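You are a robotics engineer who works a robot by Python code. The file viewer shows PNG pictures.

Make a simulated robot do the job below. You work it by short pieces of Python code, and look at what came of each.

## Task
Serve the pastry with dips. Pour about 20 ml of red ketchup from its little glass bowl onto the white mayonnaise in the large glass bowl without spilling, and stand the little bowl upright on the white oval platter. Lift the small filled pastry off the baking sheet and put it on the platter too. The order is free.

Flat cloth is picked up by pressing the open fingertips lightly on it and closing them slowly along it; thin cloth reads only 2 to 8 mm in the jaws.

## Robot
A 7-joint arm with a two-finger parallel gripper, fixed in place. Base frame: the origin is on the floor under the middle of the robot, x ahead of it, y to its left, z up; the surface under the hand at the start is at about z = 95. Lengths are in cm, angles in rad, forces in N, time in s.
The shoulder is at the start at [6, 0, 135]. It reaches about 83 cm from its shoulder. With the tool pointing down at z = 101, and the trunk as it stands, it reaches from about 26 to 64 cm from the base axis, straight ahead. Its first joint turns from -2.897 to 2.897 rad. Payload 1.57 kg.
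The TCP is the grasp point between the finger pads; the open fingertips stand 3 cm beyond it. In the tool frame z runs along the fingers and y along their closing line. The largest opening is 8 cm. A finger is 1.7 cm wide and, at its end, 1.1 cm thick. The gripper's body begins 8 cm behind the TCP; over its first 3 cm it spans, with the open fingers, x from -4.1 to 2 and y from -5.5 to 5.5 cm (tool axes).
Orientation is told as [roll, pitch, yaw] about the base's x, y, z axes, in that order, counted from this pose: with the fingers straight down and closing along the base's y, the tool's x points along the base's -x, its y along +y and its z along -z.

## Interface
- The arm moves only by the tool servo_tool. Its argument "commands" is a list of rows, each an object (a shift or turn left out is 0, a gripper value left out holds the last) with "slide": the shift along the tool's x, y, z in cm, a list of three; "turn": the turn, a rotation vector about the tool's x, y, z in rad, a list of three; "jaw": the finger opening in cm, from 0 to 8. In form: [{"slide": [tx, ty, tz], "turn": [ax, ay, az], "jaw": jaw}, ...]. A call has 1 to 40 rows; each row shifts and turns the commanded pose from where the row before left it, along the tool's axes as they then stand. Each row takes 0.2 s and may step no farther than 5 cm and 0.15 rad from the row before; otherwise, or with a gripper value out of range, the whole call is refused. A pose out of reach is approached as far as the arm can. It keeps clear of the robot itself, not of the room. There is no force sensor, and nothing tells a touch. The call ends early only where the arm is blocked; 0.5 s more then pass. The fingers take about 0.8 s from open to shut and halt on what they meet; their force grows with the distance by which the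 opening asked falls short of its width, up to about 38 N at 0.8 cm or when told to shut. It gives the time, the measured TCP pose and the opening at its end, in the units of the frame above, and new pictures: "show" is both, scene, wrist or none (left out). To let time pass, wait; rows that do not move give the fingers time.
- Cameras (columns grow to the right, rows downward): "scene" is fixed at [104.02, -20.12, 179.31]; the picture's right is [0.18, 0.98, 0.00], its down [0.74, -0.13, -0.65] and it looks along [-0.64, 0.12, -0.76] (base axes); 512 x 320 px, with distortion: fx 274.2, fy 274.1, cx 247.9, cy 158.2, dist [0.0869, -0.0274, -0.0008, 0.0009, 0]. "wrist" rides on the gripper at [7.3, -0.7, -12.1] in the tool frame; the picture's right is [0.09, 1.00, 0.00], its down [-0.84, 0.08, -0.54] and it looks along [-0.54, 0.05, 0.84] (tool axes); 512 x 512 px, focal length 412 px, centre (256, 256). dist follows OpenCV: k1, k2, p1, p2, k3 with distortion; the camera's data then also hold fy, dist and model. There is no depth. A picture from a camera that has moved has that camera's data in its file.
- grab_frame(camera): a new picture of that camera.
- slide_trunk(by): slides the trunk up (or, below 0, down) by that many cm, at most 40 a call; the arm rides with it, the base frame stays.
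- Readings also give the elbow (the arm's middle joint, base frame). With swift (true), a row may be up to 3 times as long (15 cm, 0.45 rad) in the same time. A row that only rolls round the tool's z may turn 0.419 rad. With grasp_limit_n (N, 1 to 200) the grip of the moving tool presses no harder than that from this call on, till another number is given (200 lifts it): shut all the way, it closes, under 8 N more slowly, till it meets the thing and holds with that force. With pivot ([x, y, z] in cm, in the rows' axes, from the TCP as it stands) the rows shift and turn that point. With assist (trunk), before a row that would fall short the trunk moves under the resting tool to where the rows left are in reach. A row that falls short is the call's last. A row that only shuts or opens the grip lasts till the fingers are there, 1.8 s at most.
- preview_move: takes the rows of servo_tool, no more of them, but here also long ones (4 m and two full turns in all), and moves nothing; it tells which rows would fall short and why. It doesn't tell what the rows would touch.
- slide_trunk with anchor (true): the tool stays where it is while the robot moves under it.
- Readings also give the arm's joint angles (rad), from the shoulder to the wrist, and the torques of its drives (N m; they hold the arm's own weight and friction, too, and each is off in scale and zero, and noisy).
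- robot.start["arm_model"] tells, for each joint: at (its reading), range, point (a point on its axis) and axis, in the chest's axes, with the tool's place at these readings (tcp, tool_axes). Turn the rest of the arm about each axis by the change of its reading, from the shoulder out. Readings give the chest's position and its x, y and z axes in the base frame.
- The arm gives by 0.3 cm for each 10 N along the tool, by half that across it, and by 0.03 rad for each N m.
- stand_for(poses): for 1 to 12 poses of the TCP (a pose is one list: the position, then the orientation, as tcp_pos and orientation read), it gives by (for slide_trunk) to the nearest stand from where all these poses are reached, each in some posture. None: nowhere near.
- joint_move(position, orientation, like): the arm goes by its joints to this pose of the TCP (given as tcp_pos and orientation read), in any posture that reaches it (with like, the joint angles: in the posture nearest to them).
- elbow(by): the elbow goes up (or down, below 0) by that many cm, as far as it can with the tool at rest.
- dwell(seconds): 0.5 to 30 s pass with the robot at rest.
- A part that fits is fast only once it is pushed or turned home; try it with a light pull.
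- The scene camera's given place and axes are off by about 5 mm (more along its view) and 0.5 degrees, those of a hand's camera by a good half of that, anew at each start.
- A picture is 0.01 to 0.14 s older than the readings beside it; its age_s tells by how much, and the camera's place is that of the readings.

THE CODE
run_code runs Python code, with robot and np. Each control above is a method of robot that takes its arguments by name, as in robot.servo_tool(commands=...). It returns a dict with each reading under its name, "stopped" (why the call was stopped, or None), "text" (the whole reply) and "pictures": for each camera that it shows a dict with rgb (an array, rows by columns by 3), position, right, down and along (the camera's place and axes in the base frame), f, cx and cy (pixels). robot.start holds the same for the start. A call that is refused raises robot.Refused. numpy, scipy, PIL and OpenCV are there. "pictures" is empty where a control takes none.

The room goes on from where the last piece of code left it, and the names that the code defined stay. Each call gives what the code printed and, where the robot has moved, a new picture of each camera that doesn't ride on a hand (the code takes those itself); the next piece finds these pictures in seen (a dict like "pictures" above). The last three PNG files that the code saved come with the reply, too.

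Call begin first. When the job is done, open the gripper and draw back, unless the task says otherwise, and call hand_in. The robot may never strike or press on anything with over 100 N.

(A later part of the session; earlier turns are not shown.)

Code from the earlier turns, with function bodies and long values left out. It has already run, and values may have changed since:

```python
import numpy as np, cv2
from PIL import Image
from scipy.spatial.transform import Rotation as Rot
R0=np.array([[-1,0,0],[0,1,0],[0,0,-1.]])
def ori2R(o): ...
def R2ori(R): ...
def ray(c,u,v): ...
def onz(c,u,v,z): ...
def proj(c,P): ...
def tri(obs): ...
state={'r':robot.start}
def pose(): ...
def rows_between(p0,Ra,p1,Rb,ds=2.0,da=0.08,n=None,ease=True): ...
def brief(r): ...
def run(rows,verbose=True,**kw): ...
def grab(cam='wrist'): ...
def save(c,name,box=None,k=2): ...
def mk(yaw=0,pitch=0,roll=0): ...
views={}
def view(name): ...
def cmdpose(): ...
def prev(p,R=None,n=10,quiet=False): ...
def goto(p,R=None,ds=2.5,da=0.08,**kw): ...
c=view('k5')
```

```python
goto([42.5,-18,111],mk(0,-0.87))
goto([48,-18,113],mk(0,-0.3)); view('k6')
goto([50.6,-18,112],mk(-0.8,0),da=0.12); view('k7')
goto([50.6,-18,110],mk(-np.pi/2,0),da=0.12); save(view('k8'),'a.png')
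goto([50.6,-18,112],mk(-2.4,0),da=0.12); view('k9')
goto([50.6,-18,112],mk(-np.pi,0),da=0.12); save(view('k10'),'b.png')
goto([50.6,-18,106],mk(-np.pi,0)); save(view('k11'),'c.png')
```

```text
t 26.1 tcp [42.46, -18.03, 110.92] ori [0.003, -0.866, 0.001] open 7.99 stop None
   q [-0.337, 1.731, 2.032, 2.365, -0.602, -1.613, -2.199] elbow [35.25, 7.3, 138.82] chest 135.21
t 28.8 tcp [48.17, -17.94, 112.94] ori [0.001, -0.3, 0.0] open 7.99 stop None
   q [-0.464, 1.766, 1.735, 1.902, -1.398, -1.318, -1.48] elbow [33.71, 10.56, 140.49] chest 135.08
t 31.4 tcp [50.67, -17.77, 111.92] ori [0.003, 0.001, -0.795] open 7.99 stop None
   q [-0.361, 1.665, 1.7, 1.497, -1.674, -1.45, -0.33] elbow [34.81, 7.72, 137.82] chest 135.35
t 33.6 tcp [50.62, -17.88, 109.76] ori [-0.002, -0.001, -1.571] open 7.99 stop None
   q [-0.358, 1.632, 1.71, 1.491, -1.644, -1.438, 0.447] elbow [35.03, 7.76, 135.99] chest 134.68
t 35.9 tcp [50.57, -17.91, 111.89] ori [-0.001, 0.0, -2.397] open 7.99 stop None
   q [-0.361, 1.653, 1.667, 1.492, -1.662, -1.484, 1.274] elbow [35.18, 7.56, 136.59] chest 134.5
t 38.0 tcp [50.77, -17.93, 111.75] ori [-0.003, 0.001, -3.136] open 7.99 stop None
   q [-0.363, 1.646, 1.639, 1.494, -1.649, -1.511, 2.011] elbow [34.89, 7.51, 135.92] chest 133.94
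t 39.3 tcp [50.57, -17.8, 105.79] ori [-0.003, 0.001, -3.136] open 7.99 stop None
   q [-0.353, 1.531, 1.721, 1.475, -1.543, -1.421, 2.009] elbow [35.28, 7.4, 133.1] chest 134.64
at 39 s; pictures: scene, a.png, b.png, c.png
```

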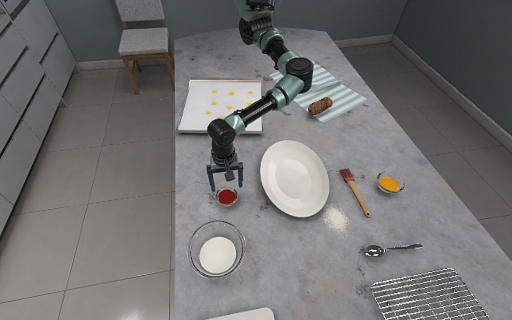

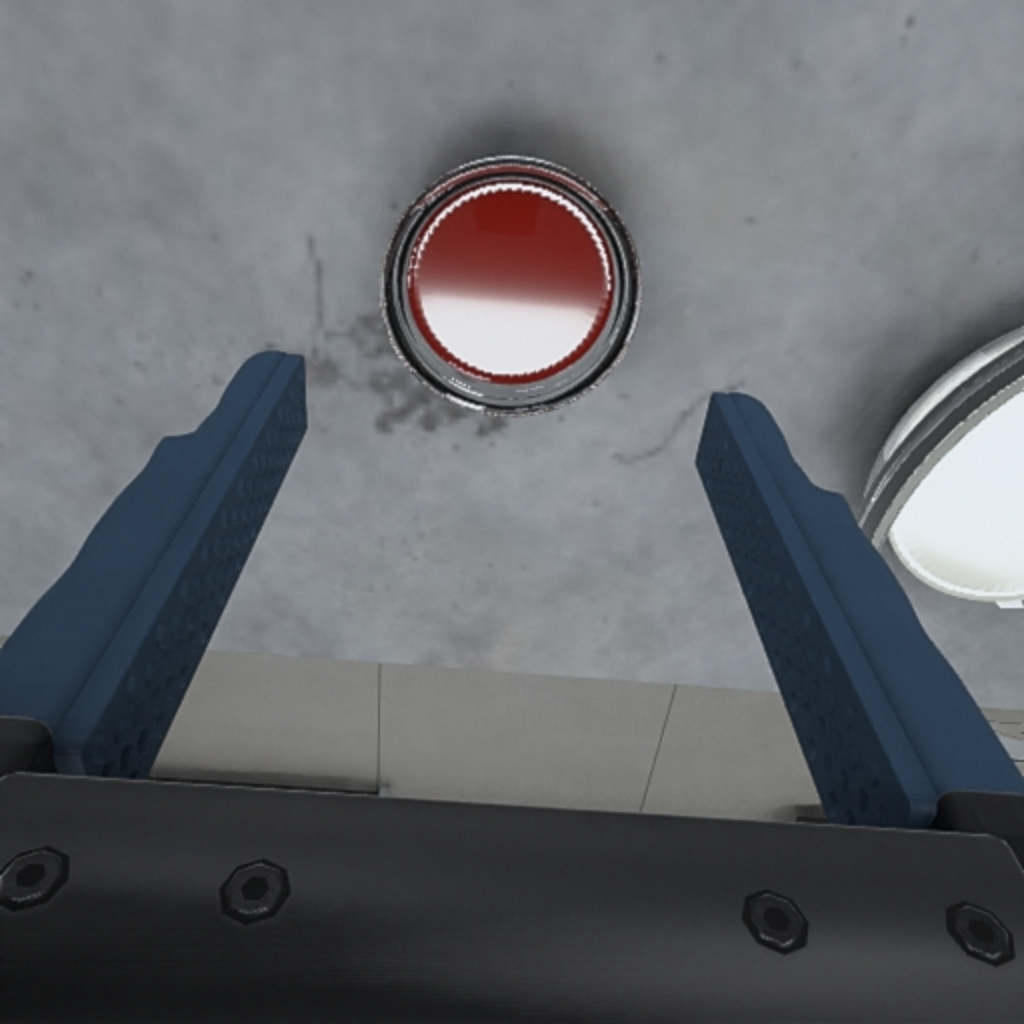

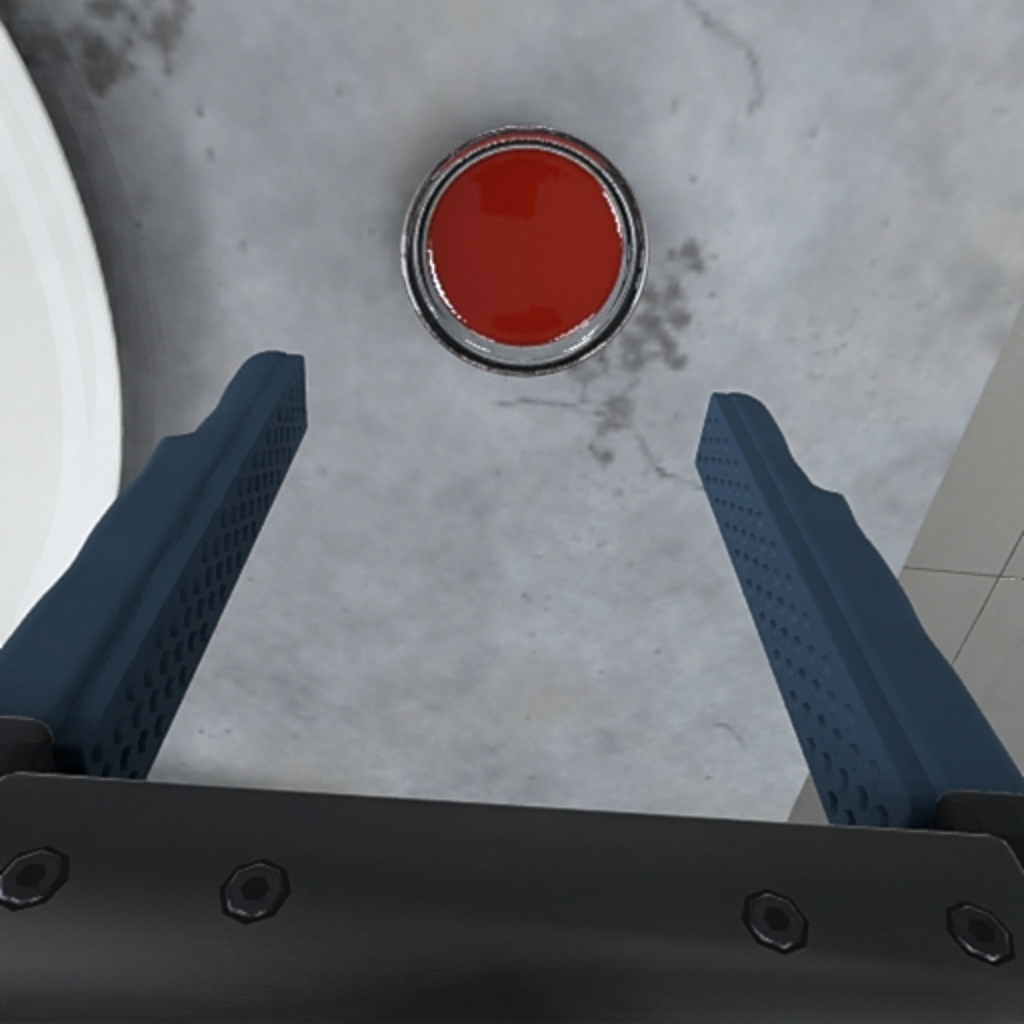

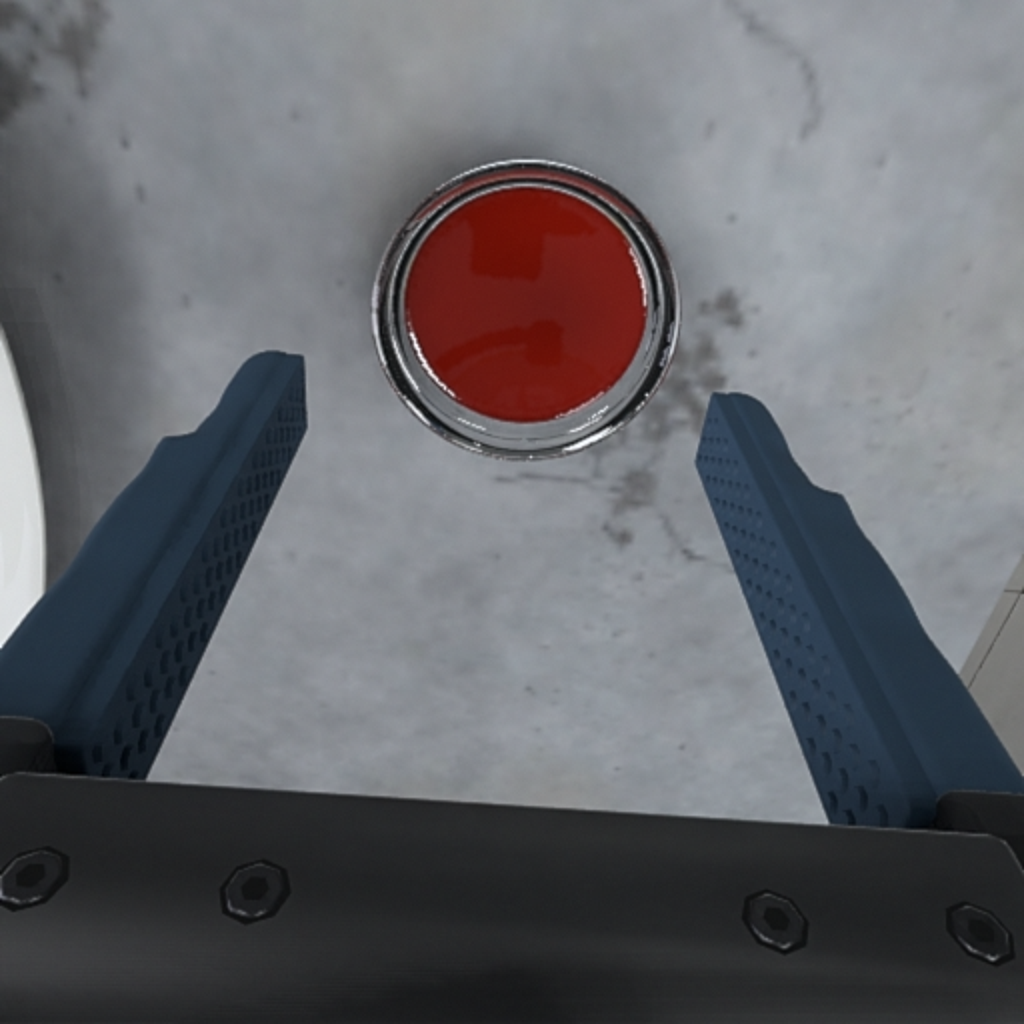

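```python
from scipy.optimize import least_squares
def camRT(c): return np.array(c['position'],float),np.c_[c['right'],c['down'],c['along']]
for k,c in views.items():
    p,R=c['pose'];cp,cR=camRT(c); 
    if k in('k1','k5','k11'): print(k,R.T@(cp-p),np.round(R.T@cR,4).ravel().tolist())
# gripper mask
gm=np.ones((512,512),np.uint8)
for poly in ([(0,310),(75,210),(120,168),(158,170),(160,220),(80,385),(0,385)],[(340,228),(352,190),(385,192),(430,245),(512,370),(512,420),(408,415)],[(0,350),(0,512),(512,512),(512,390),(250,392),(30,378)]):
    cv2.fillPoly(gm,[np.array(poly)],0)
gm=cv2.erode(gm,np.ones((7,7),np.uint8))
X0,X1,Y0,Y1,res=30,80,-34,0,0.06
gx,gy=np.meshgrid(np.arange(X0,X1,res),np.arange(Y0,Y1,res),indexing='ij')
def ortho(c,z=95):
    P=np.c_[gx.ravel(),gy.ravel(),np.full(gx.size,z)]
    uv=proj(c,P).astype(np.float32).reshape(*gx.shape,2)
    m=gm.copy()
    for cen,rad,h in(((50.6,-18.1),4.3,3.8),((70.8,-23.2),9.5,8.5)):
        a=np.linspace(0,6.28,60)
        pts=np.vstack([np.c_[cen[0]+rad*np.cos(a),cen[1]+rad*np.sin(a),np.full(60,zz)] for zz in(95,95+h)])
        if ((pts-c['position'])@c['along']).min()>1:
            cv2.fillPoly(m,[cv2.convexHull(proj(c,pts).astype(np.int32))],0)
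    g=cv2.cvtColor(c['rgb'],cv2.COLOR_RGB2GRAY).astype(np.float32)
    o=cv2.remap(g,uv[...,0],uv[...,1],cv2.INTER_CUBIC); mm=cv2.remap(m,uv[...,0],uv[...,1],cv2.INTER_NEAREST)
    mm[((P-c['position'])@c['along']).reshape(gx.shape)<1]=0
    mm[(((gx-46)/19)**2+((gy-8.3)/13.5)**2)<1]=0
    o=cv2.GaussianBlur(o,(0,0),1.2)-cv2.GaussianBlur(o,(0,0),10)
    return o,mm
keys=['k1','k2','k3','k4','k5','k6','k7','k8','k9','k10','k11','m1']
O={k:ortho(views[k]) for k in keys}
h=24;sr=16
matches=[]
for i,a in enumerate(keys):
  for b in keys[i+1:]:
    oa,ma=O[a];ob,mb=O[b]
    for x in range(h+sr,oa.shape[0]-h-sr,36):
      for y in range(h+sr,oa.shape[1]-h-sr,36):
        if ma[x-h:x+h,y-h:y+h].min()==0 or mb[x-h-6:x+h+6,y-h-6:y+h+6].min()==0: continue
        T=oa[x-h:x+h,y-h:y+h]
        if T.std()<1.5: continue
        r=cv2.matchTemplate(ob[x-h-sr:x+h+sr,y-h-sr:y+h+sr],T,cv2.TM_CCOEFF_NORMED)
        u,v=np.unravel_index(r.argmax(),r.shape)
        if r.max()<0.8 or min(u,v)==0 or max(u,v)==2*sr: continue
        du=0.5*(r[u-1,v]-r[u+1,v])/(r[u-1,v]-2*r[u,v]+r[u+1,v]);dv=0.5*(r[u,v-1]-r[u,v+1])/(r[u,v-1]-2*r[u,v]+r[u,v+1])
        Pa=np.array([X0+x*res,Y0+y*res,95]);Pb=Pa+[(u+du-sr)*res,(v+dv-sr)*res,0]
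        matches.append((keys.index(a),keys.index(b),*proj(views[a],Pa)[0],*proj(views[b],Pb)[0]))
M=np.array(matches);print(len(M),np.bincount(np.r_[M[:,0],M[:,1]].astype(int)))
def corr(c,he,dv=np.zeros(6)):
    p,R=c['pose'];cp,cR=camRT(c)
    cp2=cp+R@he[:3]+dv[:3]; cR2=Rot.from_rotvec(dv[3:6]).as_matrix()@R@Rot.from_rotvec(he[3:6]).as_matrix()@R.T@cR
    d=dict(c);d.update(position=cp2,right=cR2[:,0],down=cR2[:,1],along=cR2[:,2]);return d
def resid(x):
    he=x[:6];z=x[6];dv=x[7:].reshape(-1,6)
    cs=[camRT(corr(views[k],he,dv[i])) for i,k in enumerate(keys)]
    Ps=np.array([c[0] for c in cs]);Rs=np.array([c[1] for c in cs])
    def bp(idx,uv):
        d=np.einsum('nij,nj->ni',Rs[idx],np.c_[(uv-255.5)/412,np.ones(len(uv))]);p=Ps[idx]
        return (p+d*((z-p[:,2])/d[:,2])[:,None])[:,:2]
    e=(bp(M[:,0].astype(int),M[:,2:4])-bp(M[:,1].astype(int),M[:,4:6]))/0.04
    e=np.sign(e)*np.sqrt(2*np.log1p(e**2/2))
    return np.r_[e.ravel()*0.6,he[:3]/0.3,he[3:]/0.005,(dv[:,:3]/0.03).ravel(),(dv[:,3:]/0.001).ravel()]
x0=np.zeros(7+6*len(keys));x0[6]=95
sol=least_squares(resid,x0,x_scale=np.r_[[.1]*3,[.003]*3,.1,([.03]*3+[.001]*3)*len(keys)])
print(np.round(sol.x[:7],4).tolist(),np.std(resid(x0)),np.std(sol.fun))
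print(np.round(sol.x[7:].reshape(-1,6)*[1,1,1,100,100,100],3))
print(np.sqrt(np.diag(np.linalg.inv(sol.jac.T@sol.jac)))[:7].round(4).tolist())
```

```text
k1 [  7.21  -0.82 -12.25] [0.0917, -0.836, -0.5411, 0.9958, 0.0766, 0.0503, -0.0006, -0.5434, 0.8395]
k5 [  7.29  -0.73 -12.19] [0.091, -0.8375, -0.5387, 0.9959, 0.0775, 0.0478, 0.0016, -0.5408, 0.841]
k11 [  7.39  -0.55 -12.2 ] [0.0932, -0.8364, -0.54, 0.9956, 0.0789, 0.0496, 0.0011, -0.5424, 0.8402]
690 [154  91 137 143  92 165 117  89  64 168 115  45]
[0.1222, 0.1503, -0.4624, 0.0034, -0.0008, -0.0027, 95.054] 1.1098059974343015 0.42827160701087813
[[-0.02  0.02 -0.04  0.11  0.13 -0.1 ]
 [ 0.02 -0.03  0.01 -0.03 -0.05 -0.21]
 [-0.09  0.05 -0.08  0.01  0.28  0.19]
 [ 0.02  0.    0.06  0.14 -0.08 -0.17]
 [ 0.07  0.01 -0.02  0.01  0.02 -0.02]
 [ 0.03  0.01 -0.04  0.15 -0.01 -0.12]
 [-0.02 -0.    0.02 -0.13  0.06  0.5 ]
 [-0.02  0.01 -0.04  0.1   0.05 -0.07]
 [-0.04 -0.01  0.03 -0.06  0.25  0.28]
 [ 0.02 -0.04  0.07 -0.09 -0.03  0.38]
 [-0.    0.01  0.04 -0.06  0.07 -0.4 ]
 [ 0.02 -0.04 -0.   -0.14 -0.08 -0.1 ]]
[0.0269, 0.0341, 0.0745, 0.001, 0.0007, 0.0011, 0.0343]
at 39 s; pictures: none, as the robot has not moved
```

```python
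def resid2(x):
    r=resid(x);n=len(keys)*3
    r[-2*n:-n]*=0.03/0.05; r[-n:]*=0.001/0.002
    return r
sol=least_squares(resid2,sol.x,x_scale=np.r_[[.1]*3,[.003]*3,.1,([.03]*3+[.001]*3)*len(keys)])
print(np.round(sol.x[:7],4).tolist(),np.std(sol.fun))
print(np.sqrt(np.diag(np.linalg.inv(sol.jac.T@sol.jac)))[:7].round(4).tolist())
HE=sol.x[:6];ZT=sol.x[6];DV=dict(zip(keys,sol.x[7:].reshape(-1,6)))
def cal(k):
    c=views[k] if isinstance(k,str) else k
    d=corr(c,HE,DV.get(k,np.zeros(6)) if isinstance(k,str) else np.zeros(6)); d['cx']=d['cy']=255.5; return d
rel=[(views[k]['pose'][1].T@(camRT(views[k])[0]-views[k]['pose'][0]),views[k]['pose'][1].T@camRT(views[k])[1]) for k in views]
CP=np.mean([r[0] for r in rel],0);CR=Rot.from_matrix([r[1] for r in rel]).mean().as_matrix()
print(CP,np.std([r[0] for r in rel],0))
CPc=CP+HE[:3];CRc=Rot.from_rotvec(HE[3:]).as_matrix()@CR
toolcam=dict(position=CPc,right=CRc[:,0],down=CRc[:,1],along=CRc[:,2],f=412.,cx=255.5,cy=255.5)
def redmask(rgb):
    f=rgb.astype(float); return (f[...,0]-0.5*(f[...,1]+f[...,2]))
from scipy.ndimage import map_coordinates
def red_edge(c,cen,z,r0=1.5,r1=3.6,angs=np.linspace(0,2*np.pi,72,endpoint=False)):
    m=redmask(c['rgb']);out=[]
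    for a in angs:
        rr=np.linspace(r0,r1,200);uv=proj(c,np.c_[cen[0]+rr*np.cos(a),cen[1]+rr*np.sin(a),np.full(200,z)])
        v=map_coordinates(m,[uv[:,1],uv[:,0]],order=1)
        th=np.median(v[:40])*0.5
        if th<25: continue
        i=np.argmax(v<th)
        if i>40: out.append(uv[i])
    return np.array(out)
E={k:red_edge(cal(k),(50.7,-18.1),97.4) for k in ['k1','k2','k6','k7','k9','k10','k11']}
E['k3']=red_edge(cal('k3'),(50.7,-18.1),97.4,angs=np.linspace(-1.4,1.4,30))
E['k4']=red_edge(cal('k4'),(50.7,-18.1),97.4,r0=1,angs=np.linspace(-1.2,1.2,30))
E['k5']=red_edge(cal('k5'),(50.7,-18.1),97.4,r0=1.5,angs=np.linspace(-0.7,0.7,30))
def bpz(c,uv,z):
    d=np.c_[(uv-255.5)/412,np.ones(len(uv))]@camRT(c)[1].T;p=c['position'];return p+d*((z-p[2])/d[:,2])[:,None]
def rs(x): return np.concatenate([np.linalg.norm(bpz(cal(k),e,x[2])[:,:2]-x[:2],axis=1)-x[3] for k,e in E.items() if len(e)])
f=least_squares(rs,[50.7,-18.1,97.4,3],loss='soft_l1',f_scale=0.03);print(f.x,np.std(f.fun),{k:len(e) for k,e in E.items()})
KC=f.x
def overlay(c,circles,box,k=6,rot=False,extra=[]):
    im=np.array(Image.fromarray(c['rgb']).crop(box).resize(((box[2]-box[0])*k,(box[3]-box[1])*k),Image.BICUBIC))
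    a=np.linspace(0,2*np.pi,73)
    for (x,y,z,r),col in circles:
        uv=(proj(c,np.c_[x+r*np.cos(a),y+r*np.sin(a),np.full(73,z)])+0.5-box[:2])*k
        for p in uv: cv2.circle(im,tuple(int(t) for t in p),1,col,-1)
    for P,col in extra:
        for p in (proj(c,P)+0.5-box[:2])*k: cv2.circle(im,tuple(int(t) for t in p),1,col,-1)
    return im[::-1,::-1] if rot else im
cir=[(KC,(0,255,0)),((KC[0],KC[1],98.5,3.75),(255,255,0)),((KC[0],KC[1],97.75,3.75),(0,255,255)),((KC[0],KC[1],ZT,1.7),(255,0,255))]
Image.fromarray(overlay(cal('k5'),cir,(160,130,330,250),7,True)).save('a.png')
Image.fromarray(overlay(cal('k11'),cir,(175,70,350,240),6)).save('b.png')
Image.fromarray(overlay(cal('k4'),cir,(160,70,330,200),7,True)).save('c.png')
```

```text
[0.1132, 0.1301, -0.4463, 0.0032, -0.0007, -0.0042, 95.0574] 0.2906241782201166
[0.0395, 0.0432, 0.1134, 0.0012, 0.0009, 0.0018, 0.0541]
[  7.3   -0.7  -12.13] [0.08 0.12 0.1 ]
[ 50.8  -18.36  97.59   3.11] 0.06630495837479071 {'k1': 72, 'k2': 72, 'k6': 72, 'k7': 72, 'k9': 72, 'k10': 72, 'k11': 72, 'k3': 27, 'k4': 12, 'k5': 0}
at 39 s; pictures: a.png, b.png, c.png
```

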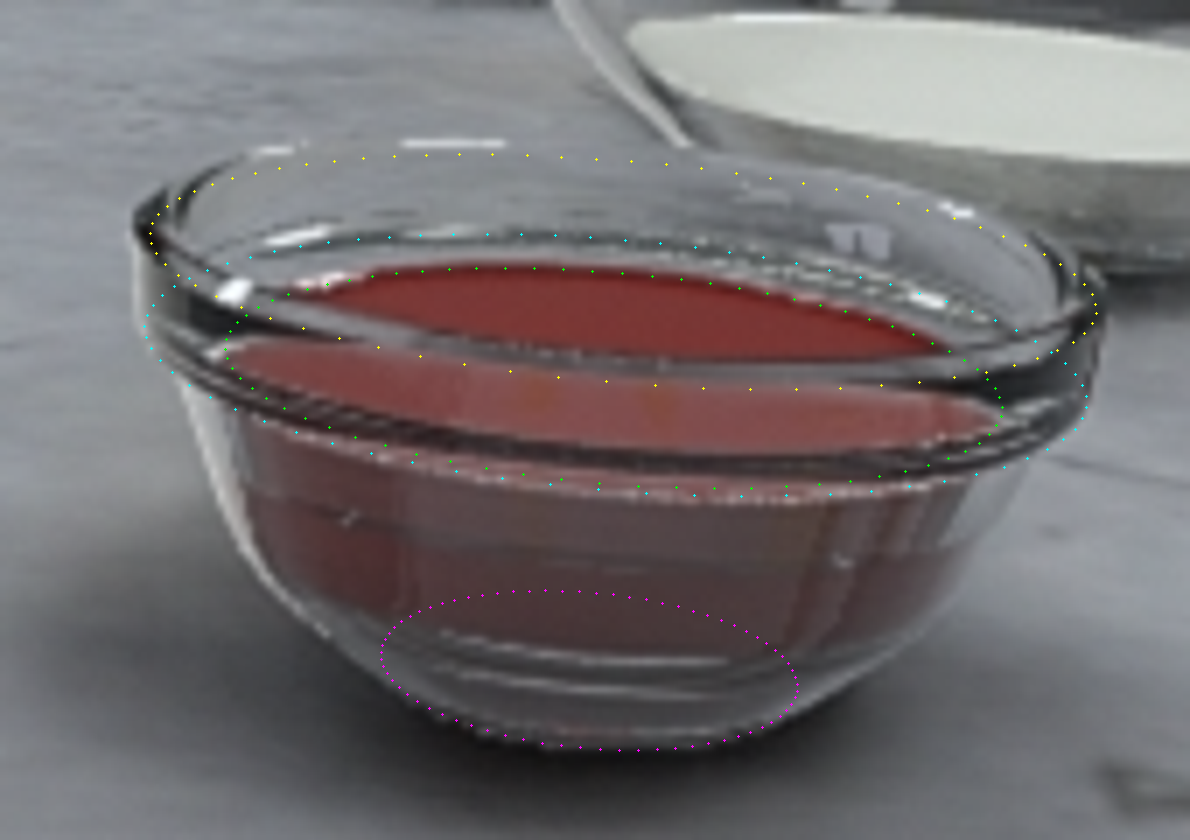

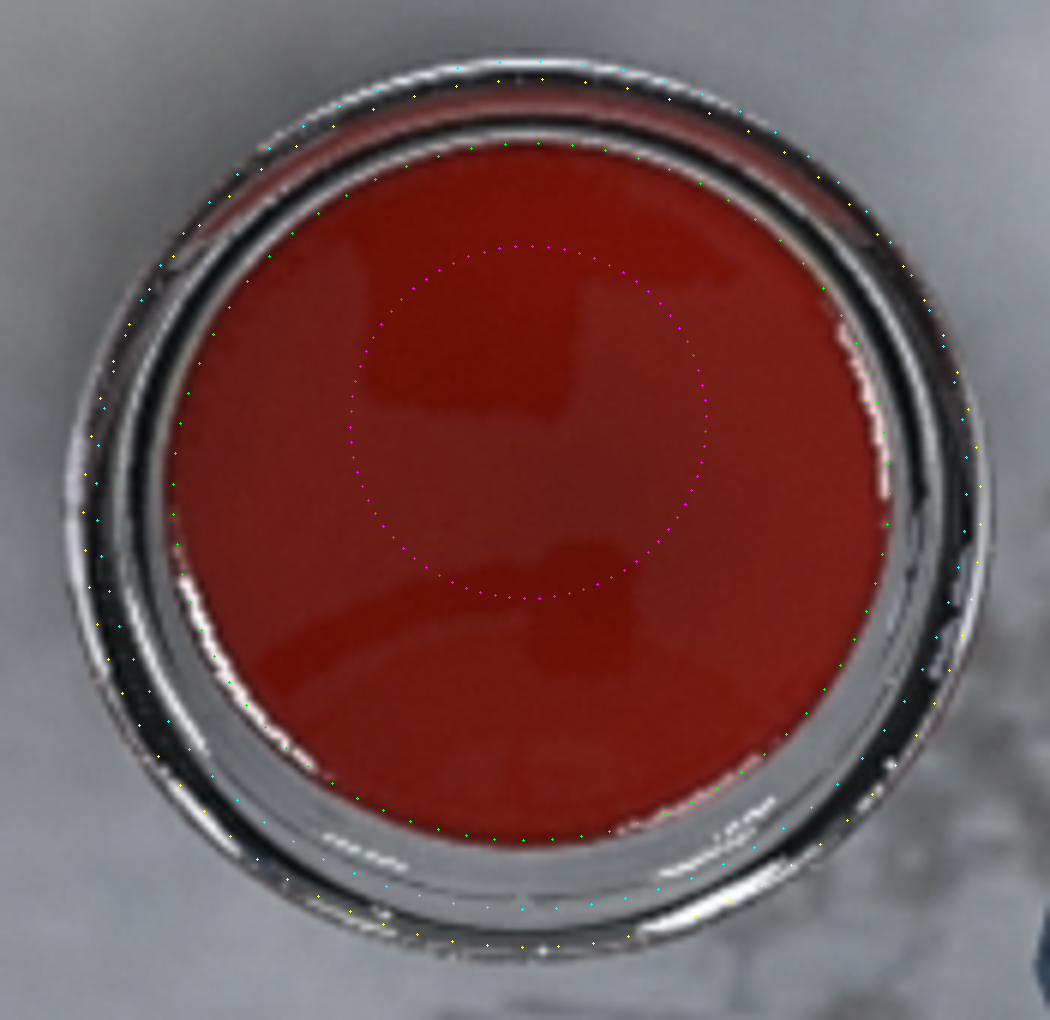

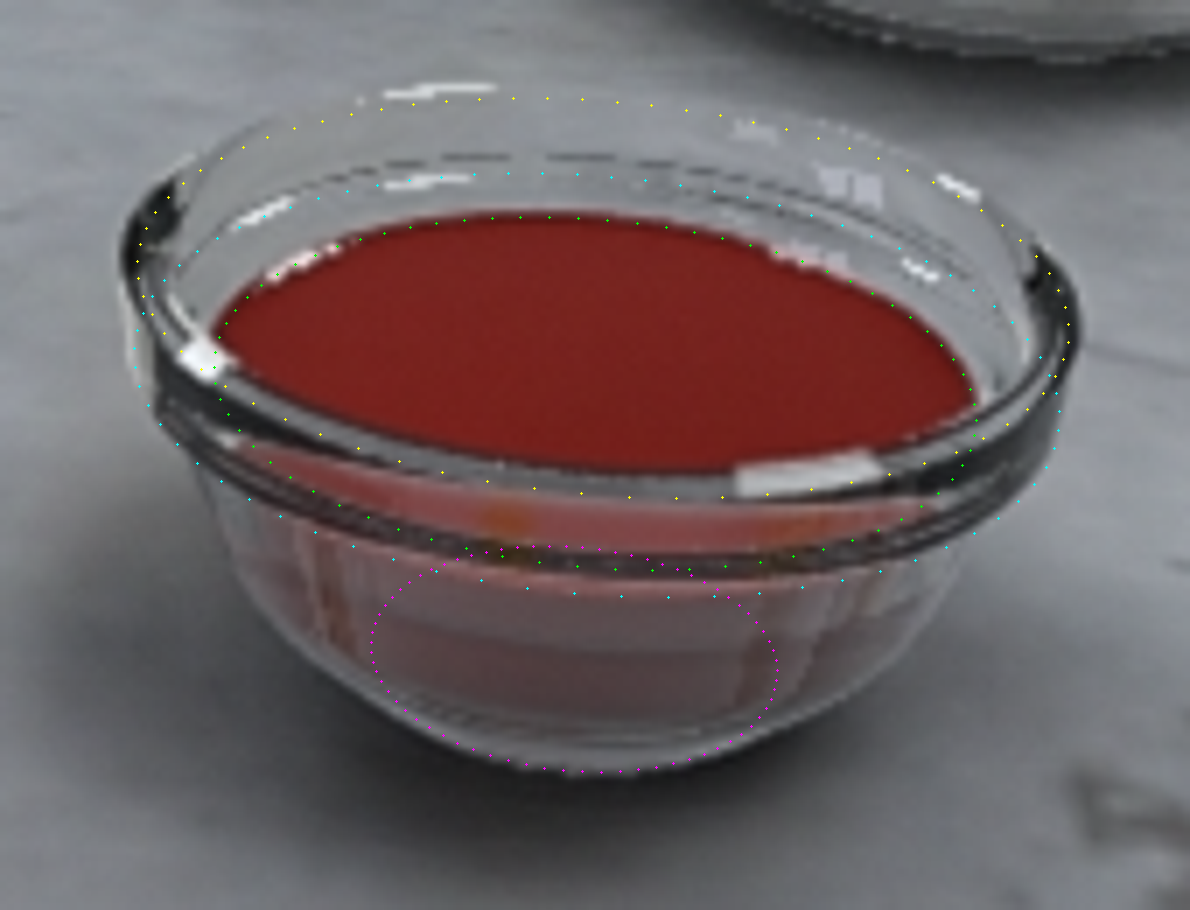

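```python
def white_edge(c,cen,z,r0=3,r1=7,angs=np.linspace(0,2*np.pi,72,endpoint=False)):
    m=c['rgb'].astype(float)[...,1];out=[]
    for a in angs:
        rr=np.linspace(r0,r1,300);uv=proj(c,np.c_[cen[0]+rr*np.cos(a),cen[1]+rr*np.sin(a),np.full(300,z)])
        v=map_coordinates(m,[uv[:,1],uv[:,0]],order=1)
        th=0.5*(np.median(v[:40])+np.median(v[-50:]))
        i=np.argmax(v<th)
        if i>40: out.append(uv[i])
    return np.array(out)
Em={'m1':white_edge(cal('m1'),(70.6,-23.3),97.2)}
Em['k5']=np.array([[1024-544,1024-533],[1024-570,1024-528.5],[1024-620,1024-529],[1024-700,1024-536],[1024-700,1024-570],[1024-650,1024-567],[1024-600,1024-560]])/2-0.5
Em['k4']=np.array([[482,452],[430,469],[350,461],[400,415],[340,408]])/2-0.5
def rs(x): return np.concatenate([(np.linalg.norm(bpz(cal(k),e,x[2])[:,:2]-x[:2],axis=1)-x[3])*(1 if k=='m1' else 0.4) for k,e in Em.items()])
f=least_squares(rs,[70.6,-23.3,97.2,5.5],loss='soft_l1',f_scale=0.05);MC=f.x;print(MC,np.std(f.fun))
cir=[(MC,(0,255,0)),((MC[0],MC[1],102.6,8.5),(255,255,0)),((MC[0],MC[1],ZT,3.5),(255,0,255))]
Image.fromarray(overlay(cal('m1'),cir,(70,50,350,310),4)).save('a.png')
Image.fromarray(overlay(cal('k5'),cir,(90,190,290,320),6,True)).save('b.png')
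tt=np.linspace(0,1,15)
ex=[(np.array([[x,y,z] for y in(-4,4) for x in(-.85,.85) for z in np.linspace(-5,3,33)]+[[x,y,3] for y in(-4,4) for x in np.linspace(-.85,.85,9)]),(255,255,0))]
tc=dict(toolcam,rgb=views['k11']['rgb'])
Image.fromarray(overlay(tc,[],(60,150,440,330),4,False,ex)).save('c.png')
```

```text
[ 70.48 -23.51  96.96   5.58] 0.07160552908382818
at 39 s; pictures: a.png, b.png, c.png
```

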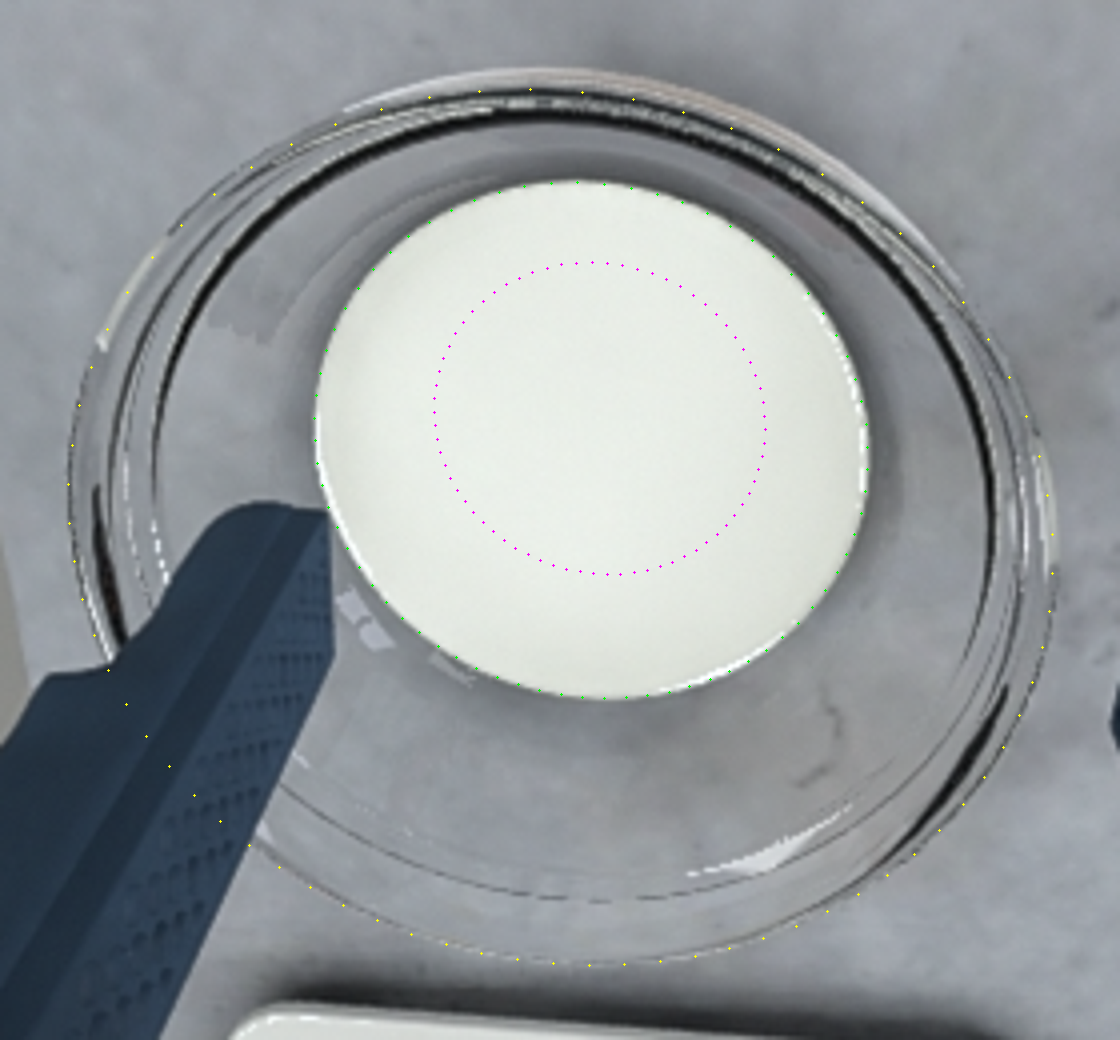

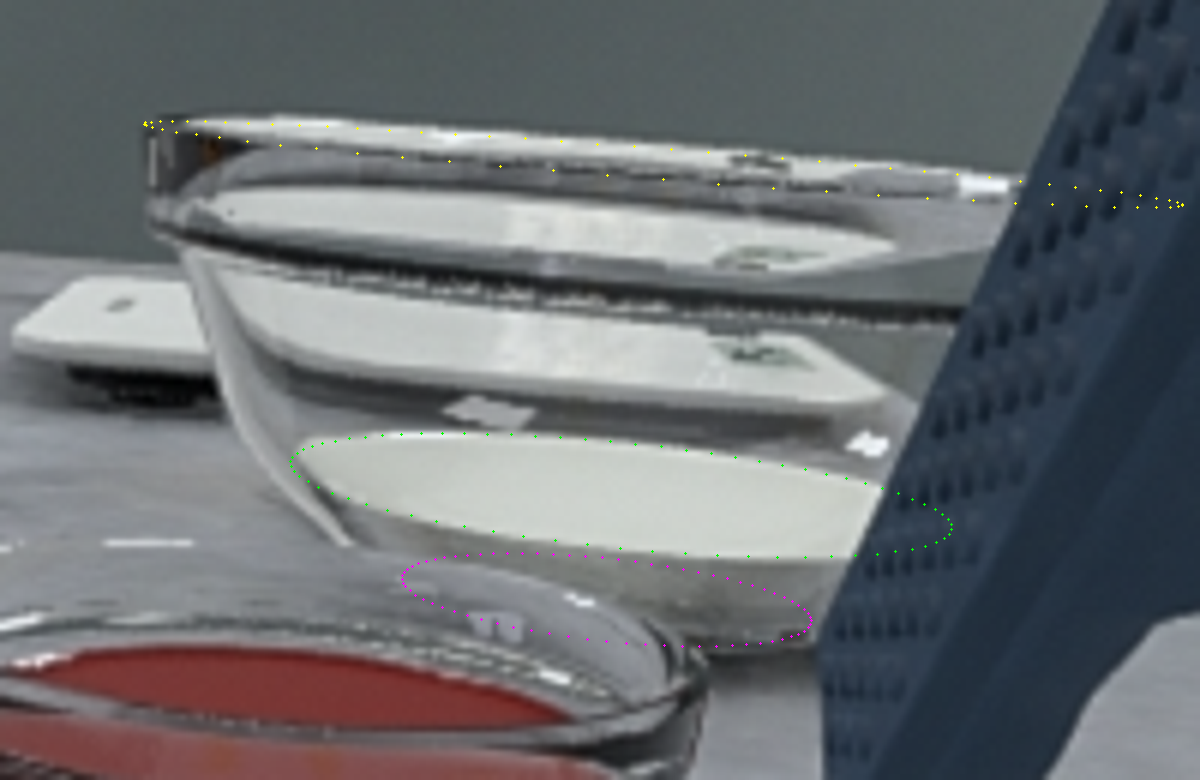

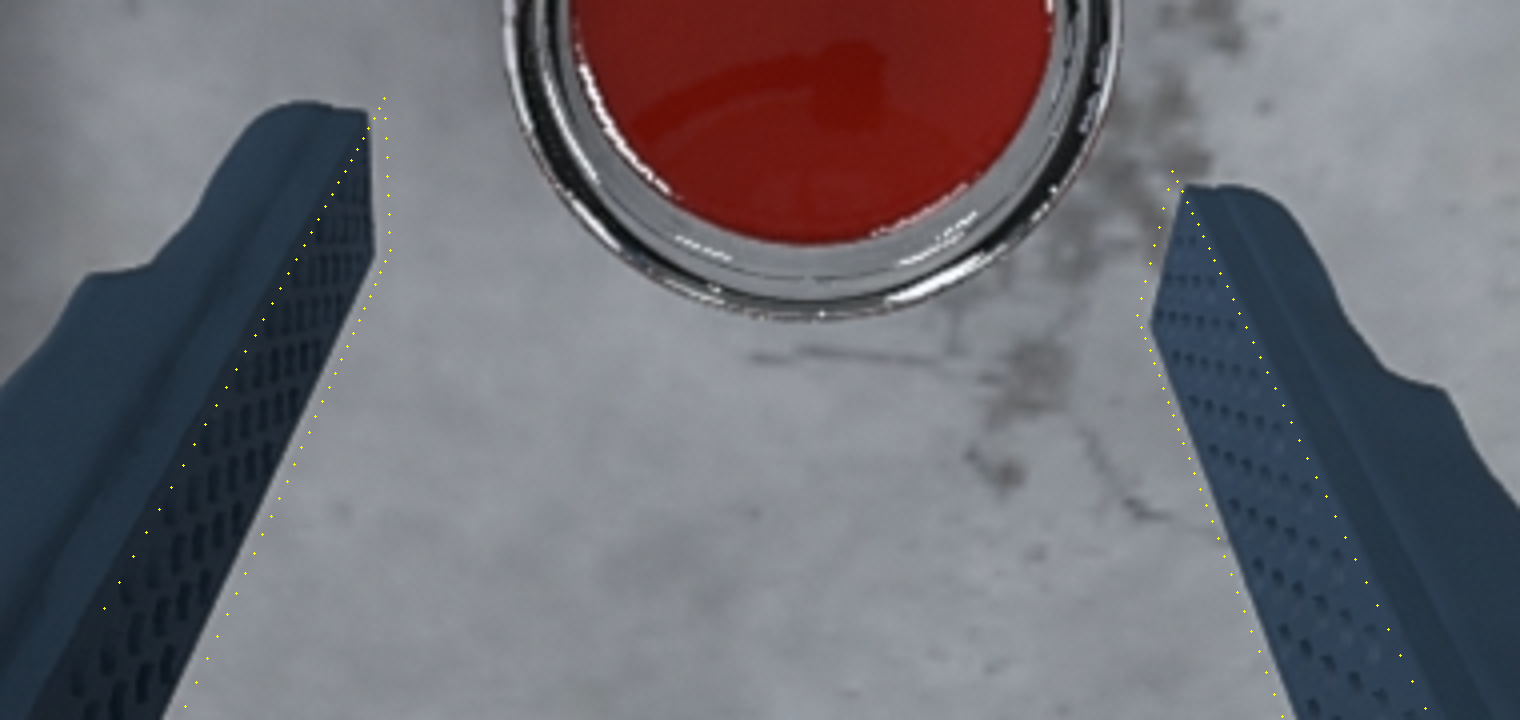

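```python
def RR(az,tilt,spin=np.pi): return Rot.from_euler('z',az).as_matrix()@Rot.from_euler('y',-tilt).as_matrix()@Rot.from_euler('z',spin).as_matrix()@R0
goto([50.6,-18,116],mk(-np.pi,0))
goto([46,8,122],mk(-np.pi,-0.15)); view('p3')
goto([46,-4,112],mk(-np.pi,0)); 
goto([46,-4,112],mk(-np.pi,0)); 
prev([46,-2,112],Rot.from_euler('x',0.6).as_matrix()@mk(-np.pi,-0.15))
goto([46,-2,112],Rot.from_euler('x',0.6).as_matrix()@mk(-np.pi,-0.15)); view('p4')
def enh(c,lo=170,hi=235):
    g=cv2.GaussianBlur(c['rgb'].astype(np.float32).mean(2),(0,0),1.0)
    return np.clip((g-lo)/(hi-lo)*255,0,255).astype(np.uint8)
save(enh(views['p3']),'a.png');save(enh(views['p4']),'b.png');save(enh(views['p2']),'c.png')
```

```text
t 40.9 tcp [50.7, -17.97, 116.05] ori [-0.001, 0.001, -3.136] open 7.99 stop None
   q [-0.363, 1.691, 1.585, 1.484, -1.691, -1.569, 2.016] elbow [34.81, 7.8, 138.38] chest 134.64
t 44.4 tcp [46.05, 8.14, 121.97] ori [-0.006, -0.145, 3.143] open 7.99 stop None
   q [-1.026, 1.742, 1.443, 1.658, -1.838, -1.799, 2.475] elbow [23.82, 23.73, 140.22] chest 134.96
t 46.7 tcp [46.13, -3.84, 111.85] ori [-0.005, -0.001, 3.14] open 7.99 stop None
   q [-0.838, 1.606, 1.62, 1.876, -1.588, -1.518, 2.107] elbow [28.27, 20.33, 135.93] chest 135.22
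t 47.0 tcp [46.13, -3.83, 111.87] ori [-0.005, -0.001, 3.14] open 7.99 stop None
   q [-0.84, 1.606, 1.62, 1.874, -1.588, -1.518, 2.107] elbow [28.27, 20.33, 135.93] chest 135.22
every row is in reach
t 49.7 tcp [46.05, -1.84, 111.78] ori [-0.605, -0.12, -3.055] open 7.99 stop None
   q [-0.414, 1.801, 1.958, 1.606, -1.681, -1.791, 1.981] elbow [33.95, 9.36, 140.93] chest 135.11
at 50 s; pictures: scene, a.png, b.png, c.png
```

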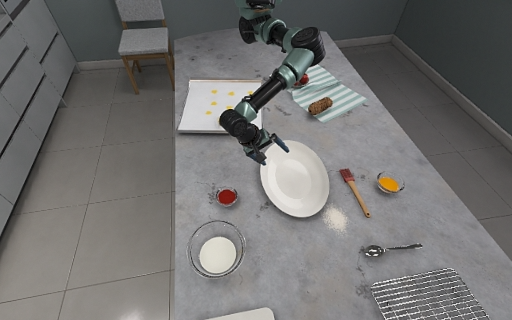

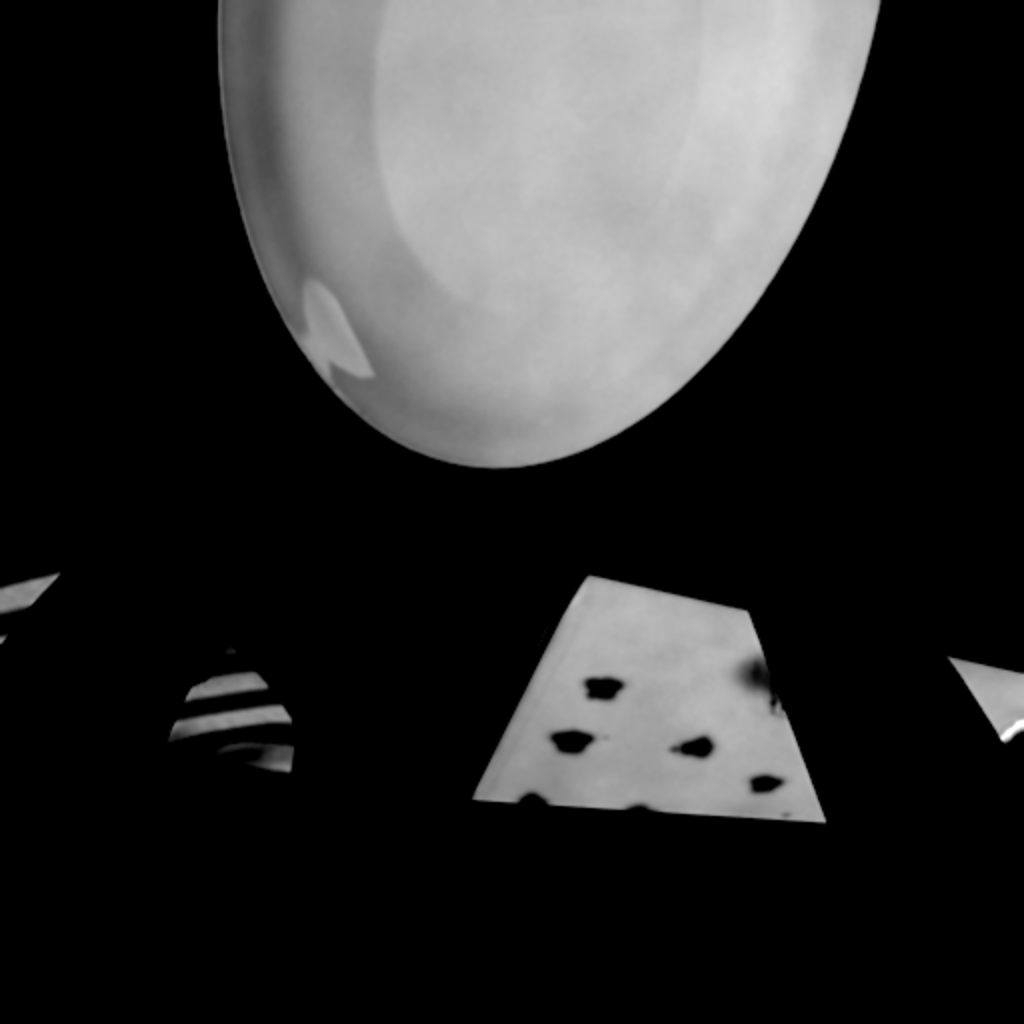

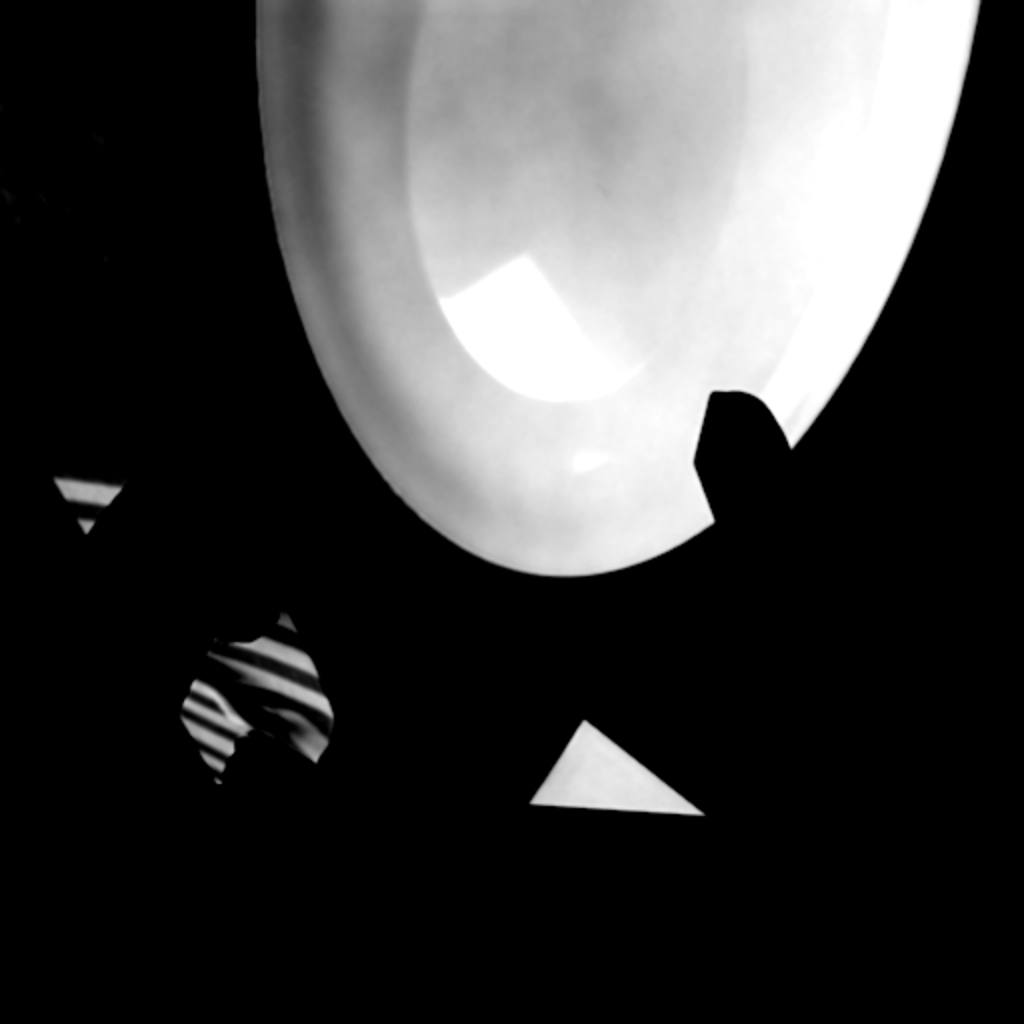

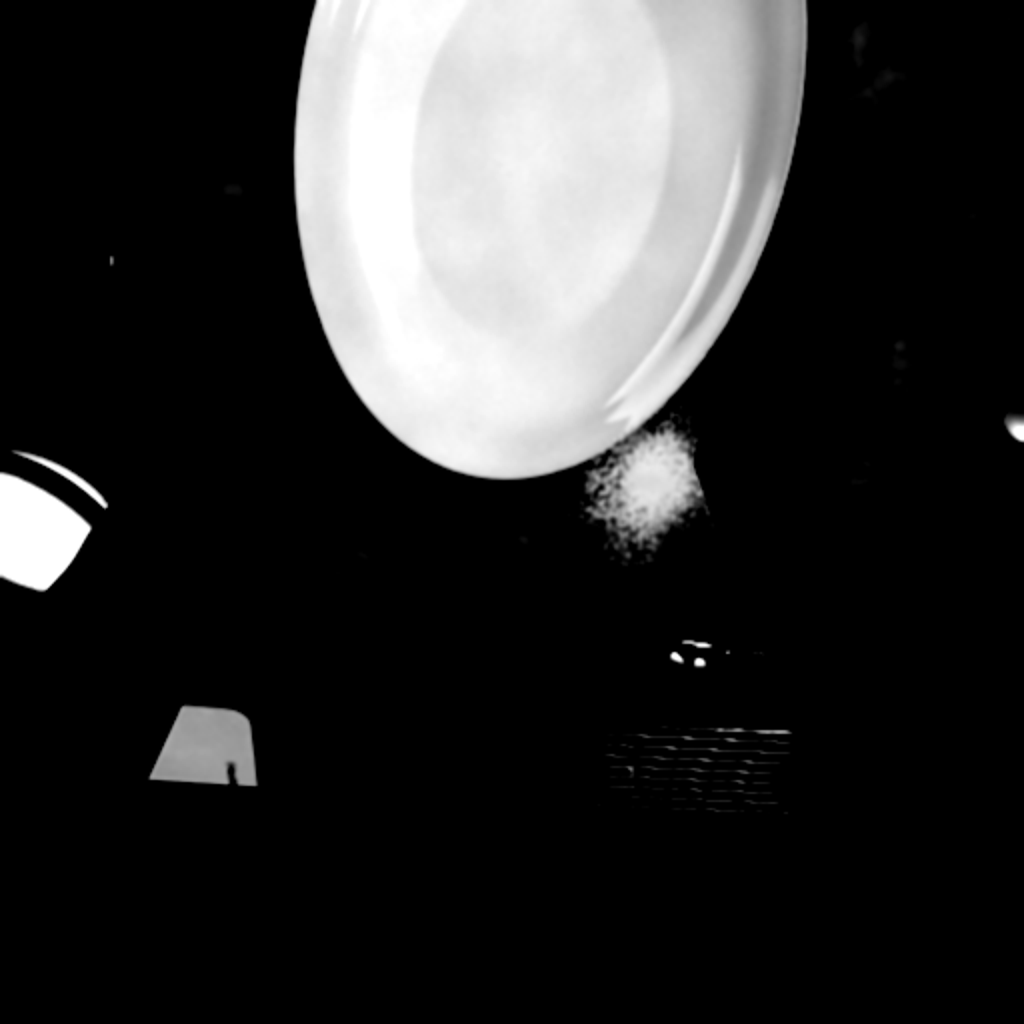

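```python
FL={'p3':[(384,10),(374,100),(380,175),(402,237),(440,283),(470,302),(703,20),(696,100),(670,195)],
'p4':[(420,10),(409,100),(408,180),(422,260),(441,300),(480,364),(520,393),(565,402),(610,392),(640,367),(748,40),(742,140),(720,240)],
'p2':[(466,4),(432,60),(415,130),(413,200),(428,270),(465,322),(643,4),(665,55),(671,110),(660,190),(632,265),(600,308)]}
RM={'p3':[(218,30),(228,150),(262,270),(330,385),(400,443),(497,468),(600,443),(700,368),(790,250),(850,120),(879,8)],
'p4':[(257,30),(266,180),(300,320),(370,460),(460,546),(565,577),(660,555),(830,395),(920,235),(979,10)],
'p2':[(315,8),(295,150),(312,290),(370,410),(440,466),(507,480),(580,465),(680,392),(760,260),(800,130),(807,30)]}
def fitell(D,x0):
    def rs(x):
        o=[]
        for k,e in D.items():
            P=bpz(cal(k),np.array(e)/2-0.5,x[2])[:,:2]-x[:2]
            c,s_=np.cos(x[5]),np.sin(x[5]);u=P@[c,s_];v=P@[-s_,c]
            o.append((np.sqrt((u/x[3])**2+(v/x[4])**2)-1)*np.sqrt(x[3]*x[4]))
        return np.concatenate(o)
    f=least_squares(rs,x0);print(f.x,np.std(f.fun),np.sqrt(np.diag(np.linalg.inv(f.jac.T@f.jac)))*np.std(f.fun));return f.x
PF=fitell(FL,[46,8,96,9,6,0]);PR=fitell(RM,[46,8,98,17,11,0])
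AZ=np.radians(-20);T0=np.radians(22)
er=np.array([np.cos(AZ),np.sin(AZ),0]);et=np.array([-np.sin(AZ),np.cos(AZ),0]);ez=np.array([0,0,1.])
RG=RR(AZ,T0)
band=np.array([50.8,-18.33,98.2]); PG=band-1.2*RG[:,2]; print(PG,RG)
goto([48,-12,116],mk(-np.pi,-0.15))
goto(PG-3.5*er+8*ez,RG); save(view('g1'),'a.png')
```

```text
[45.18  7.62 95.89  9.56  6.78 -0.07] 0.11384469689812794 [0.05 0.03 0.06 0.07 0.03 0.01]
[45.28  7.65 98.21 17.71 12.42 -0.11] 0.08085752278199906 [0.03 0.02 0.05 0.05 0.02 0.  ]
[ 50.38 -18.18  99.31] [[ 0.87 -0.34  0.35]
 [-0.32 -0.94 -0.13]
 [ 0.37 -0.   -0.93]]
t 52.4 tcp [48.07, -11.84, 115.99] ori [-0.002, -0.151, 3.14] open 7.99 stop None
   q [-0.518, 1.721, 1.641, 1.552, -1.85, -1.583, 2.124] elbow [33.39, 12.05, 139.66] chest 135.47
t 55.0 tcp [47.15, -16.86, 107.11] ori [-0.009, 0.378, 2.79] open 7.99 stop None
   q [-0.579, 1.672, 1.848, 2.032, -1.164, -1.133, 1.913] elbow [32.62, 13.7, 137.0] chest 134.72
at 55 s; pictures: scene, a.png
```

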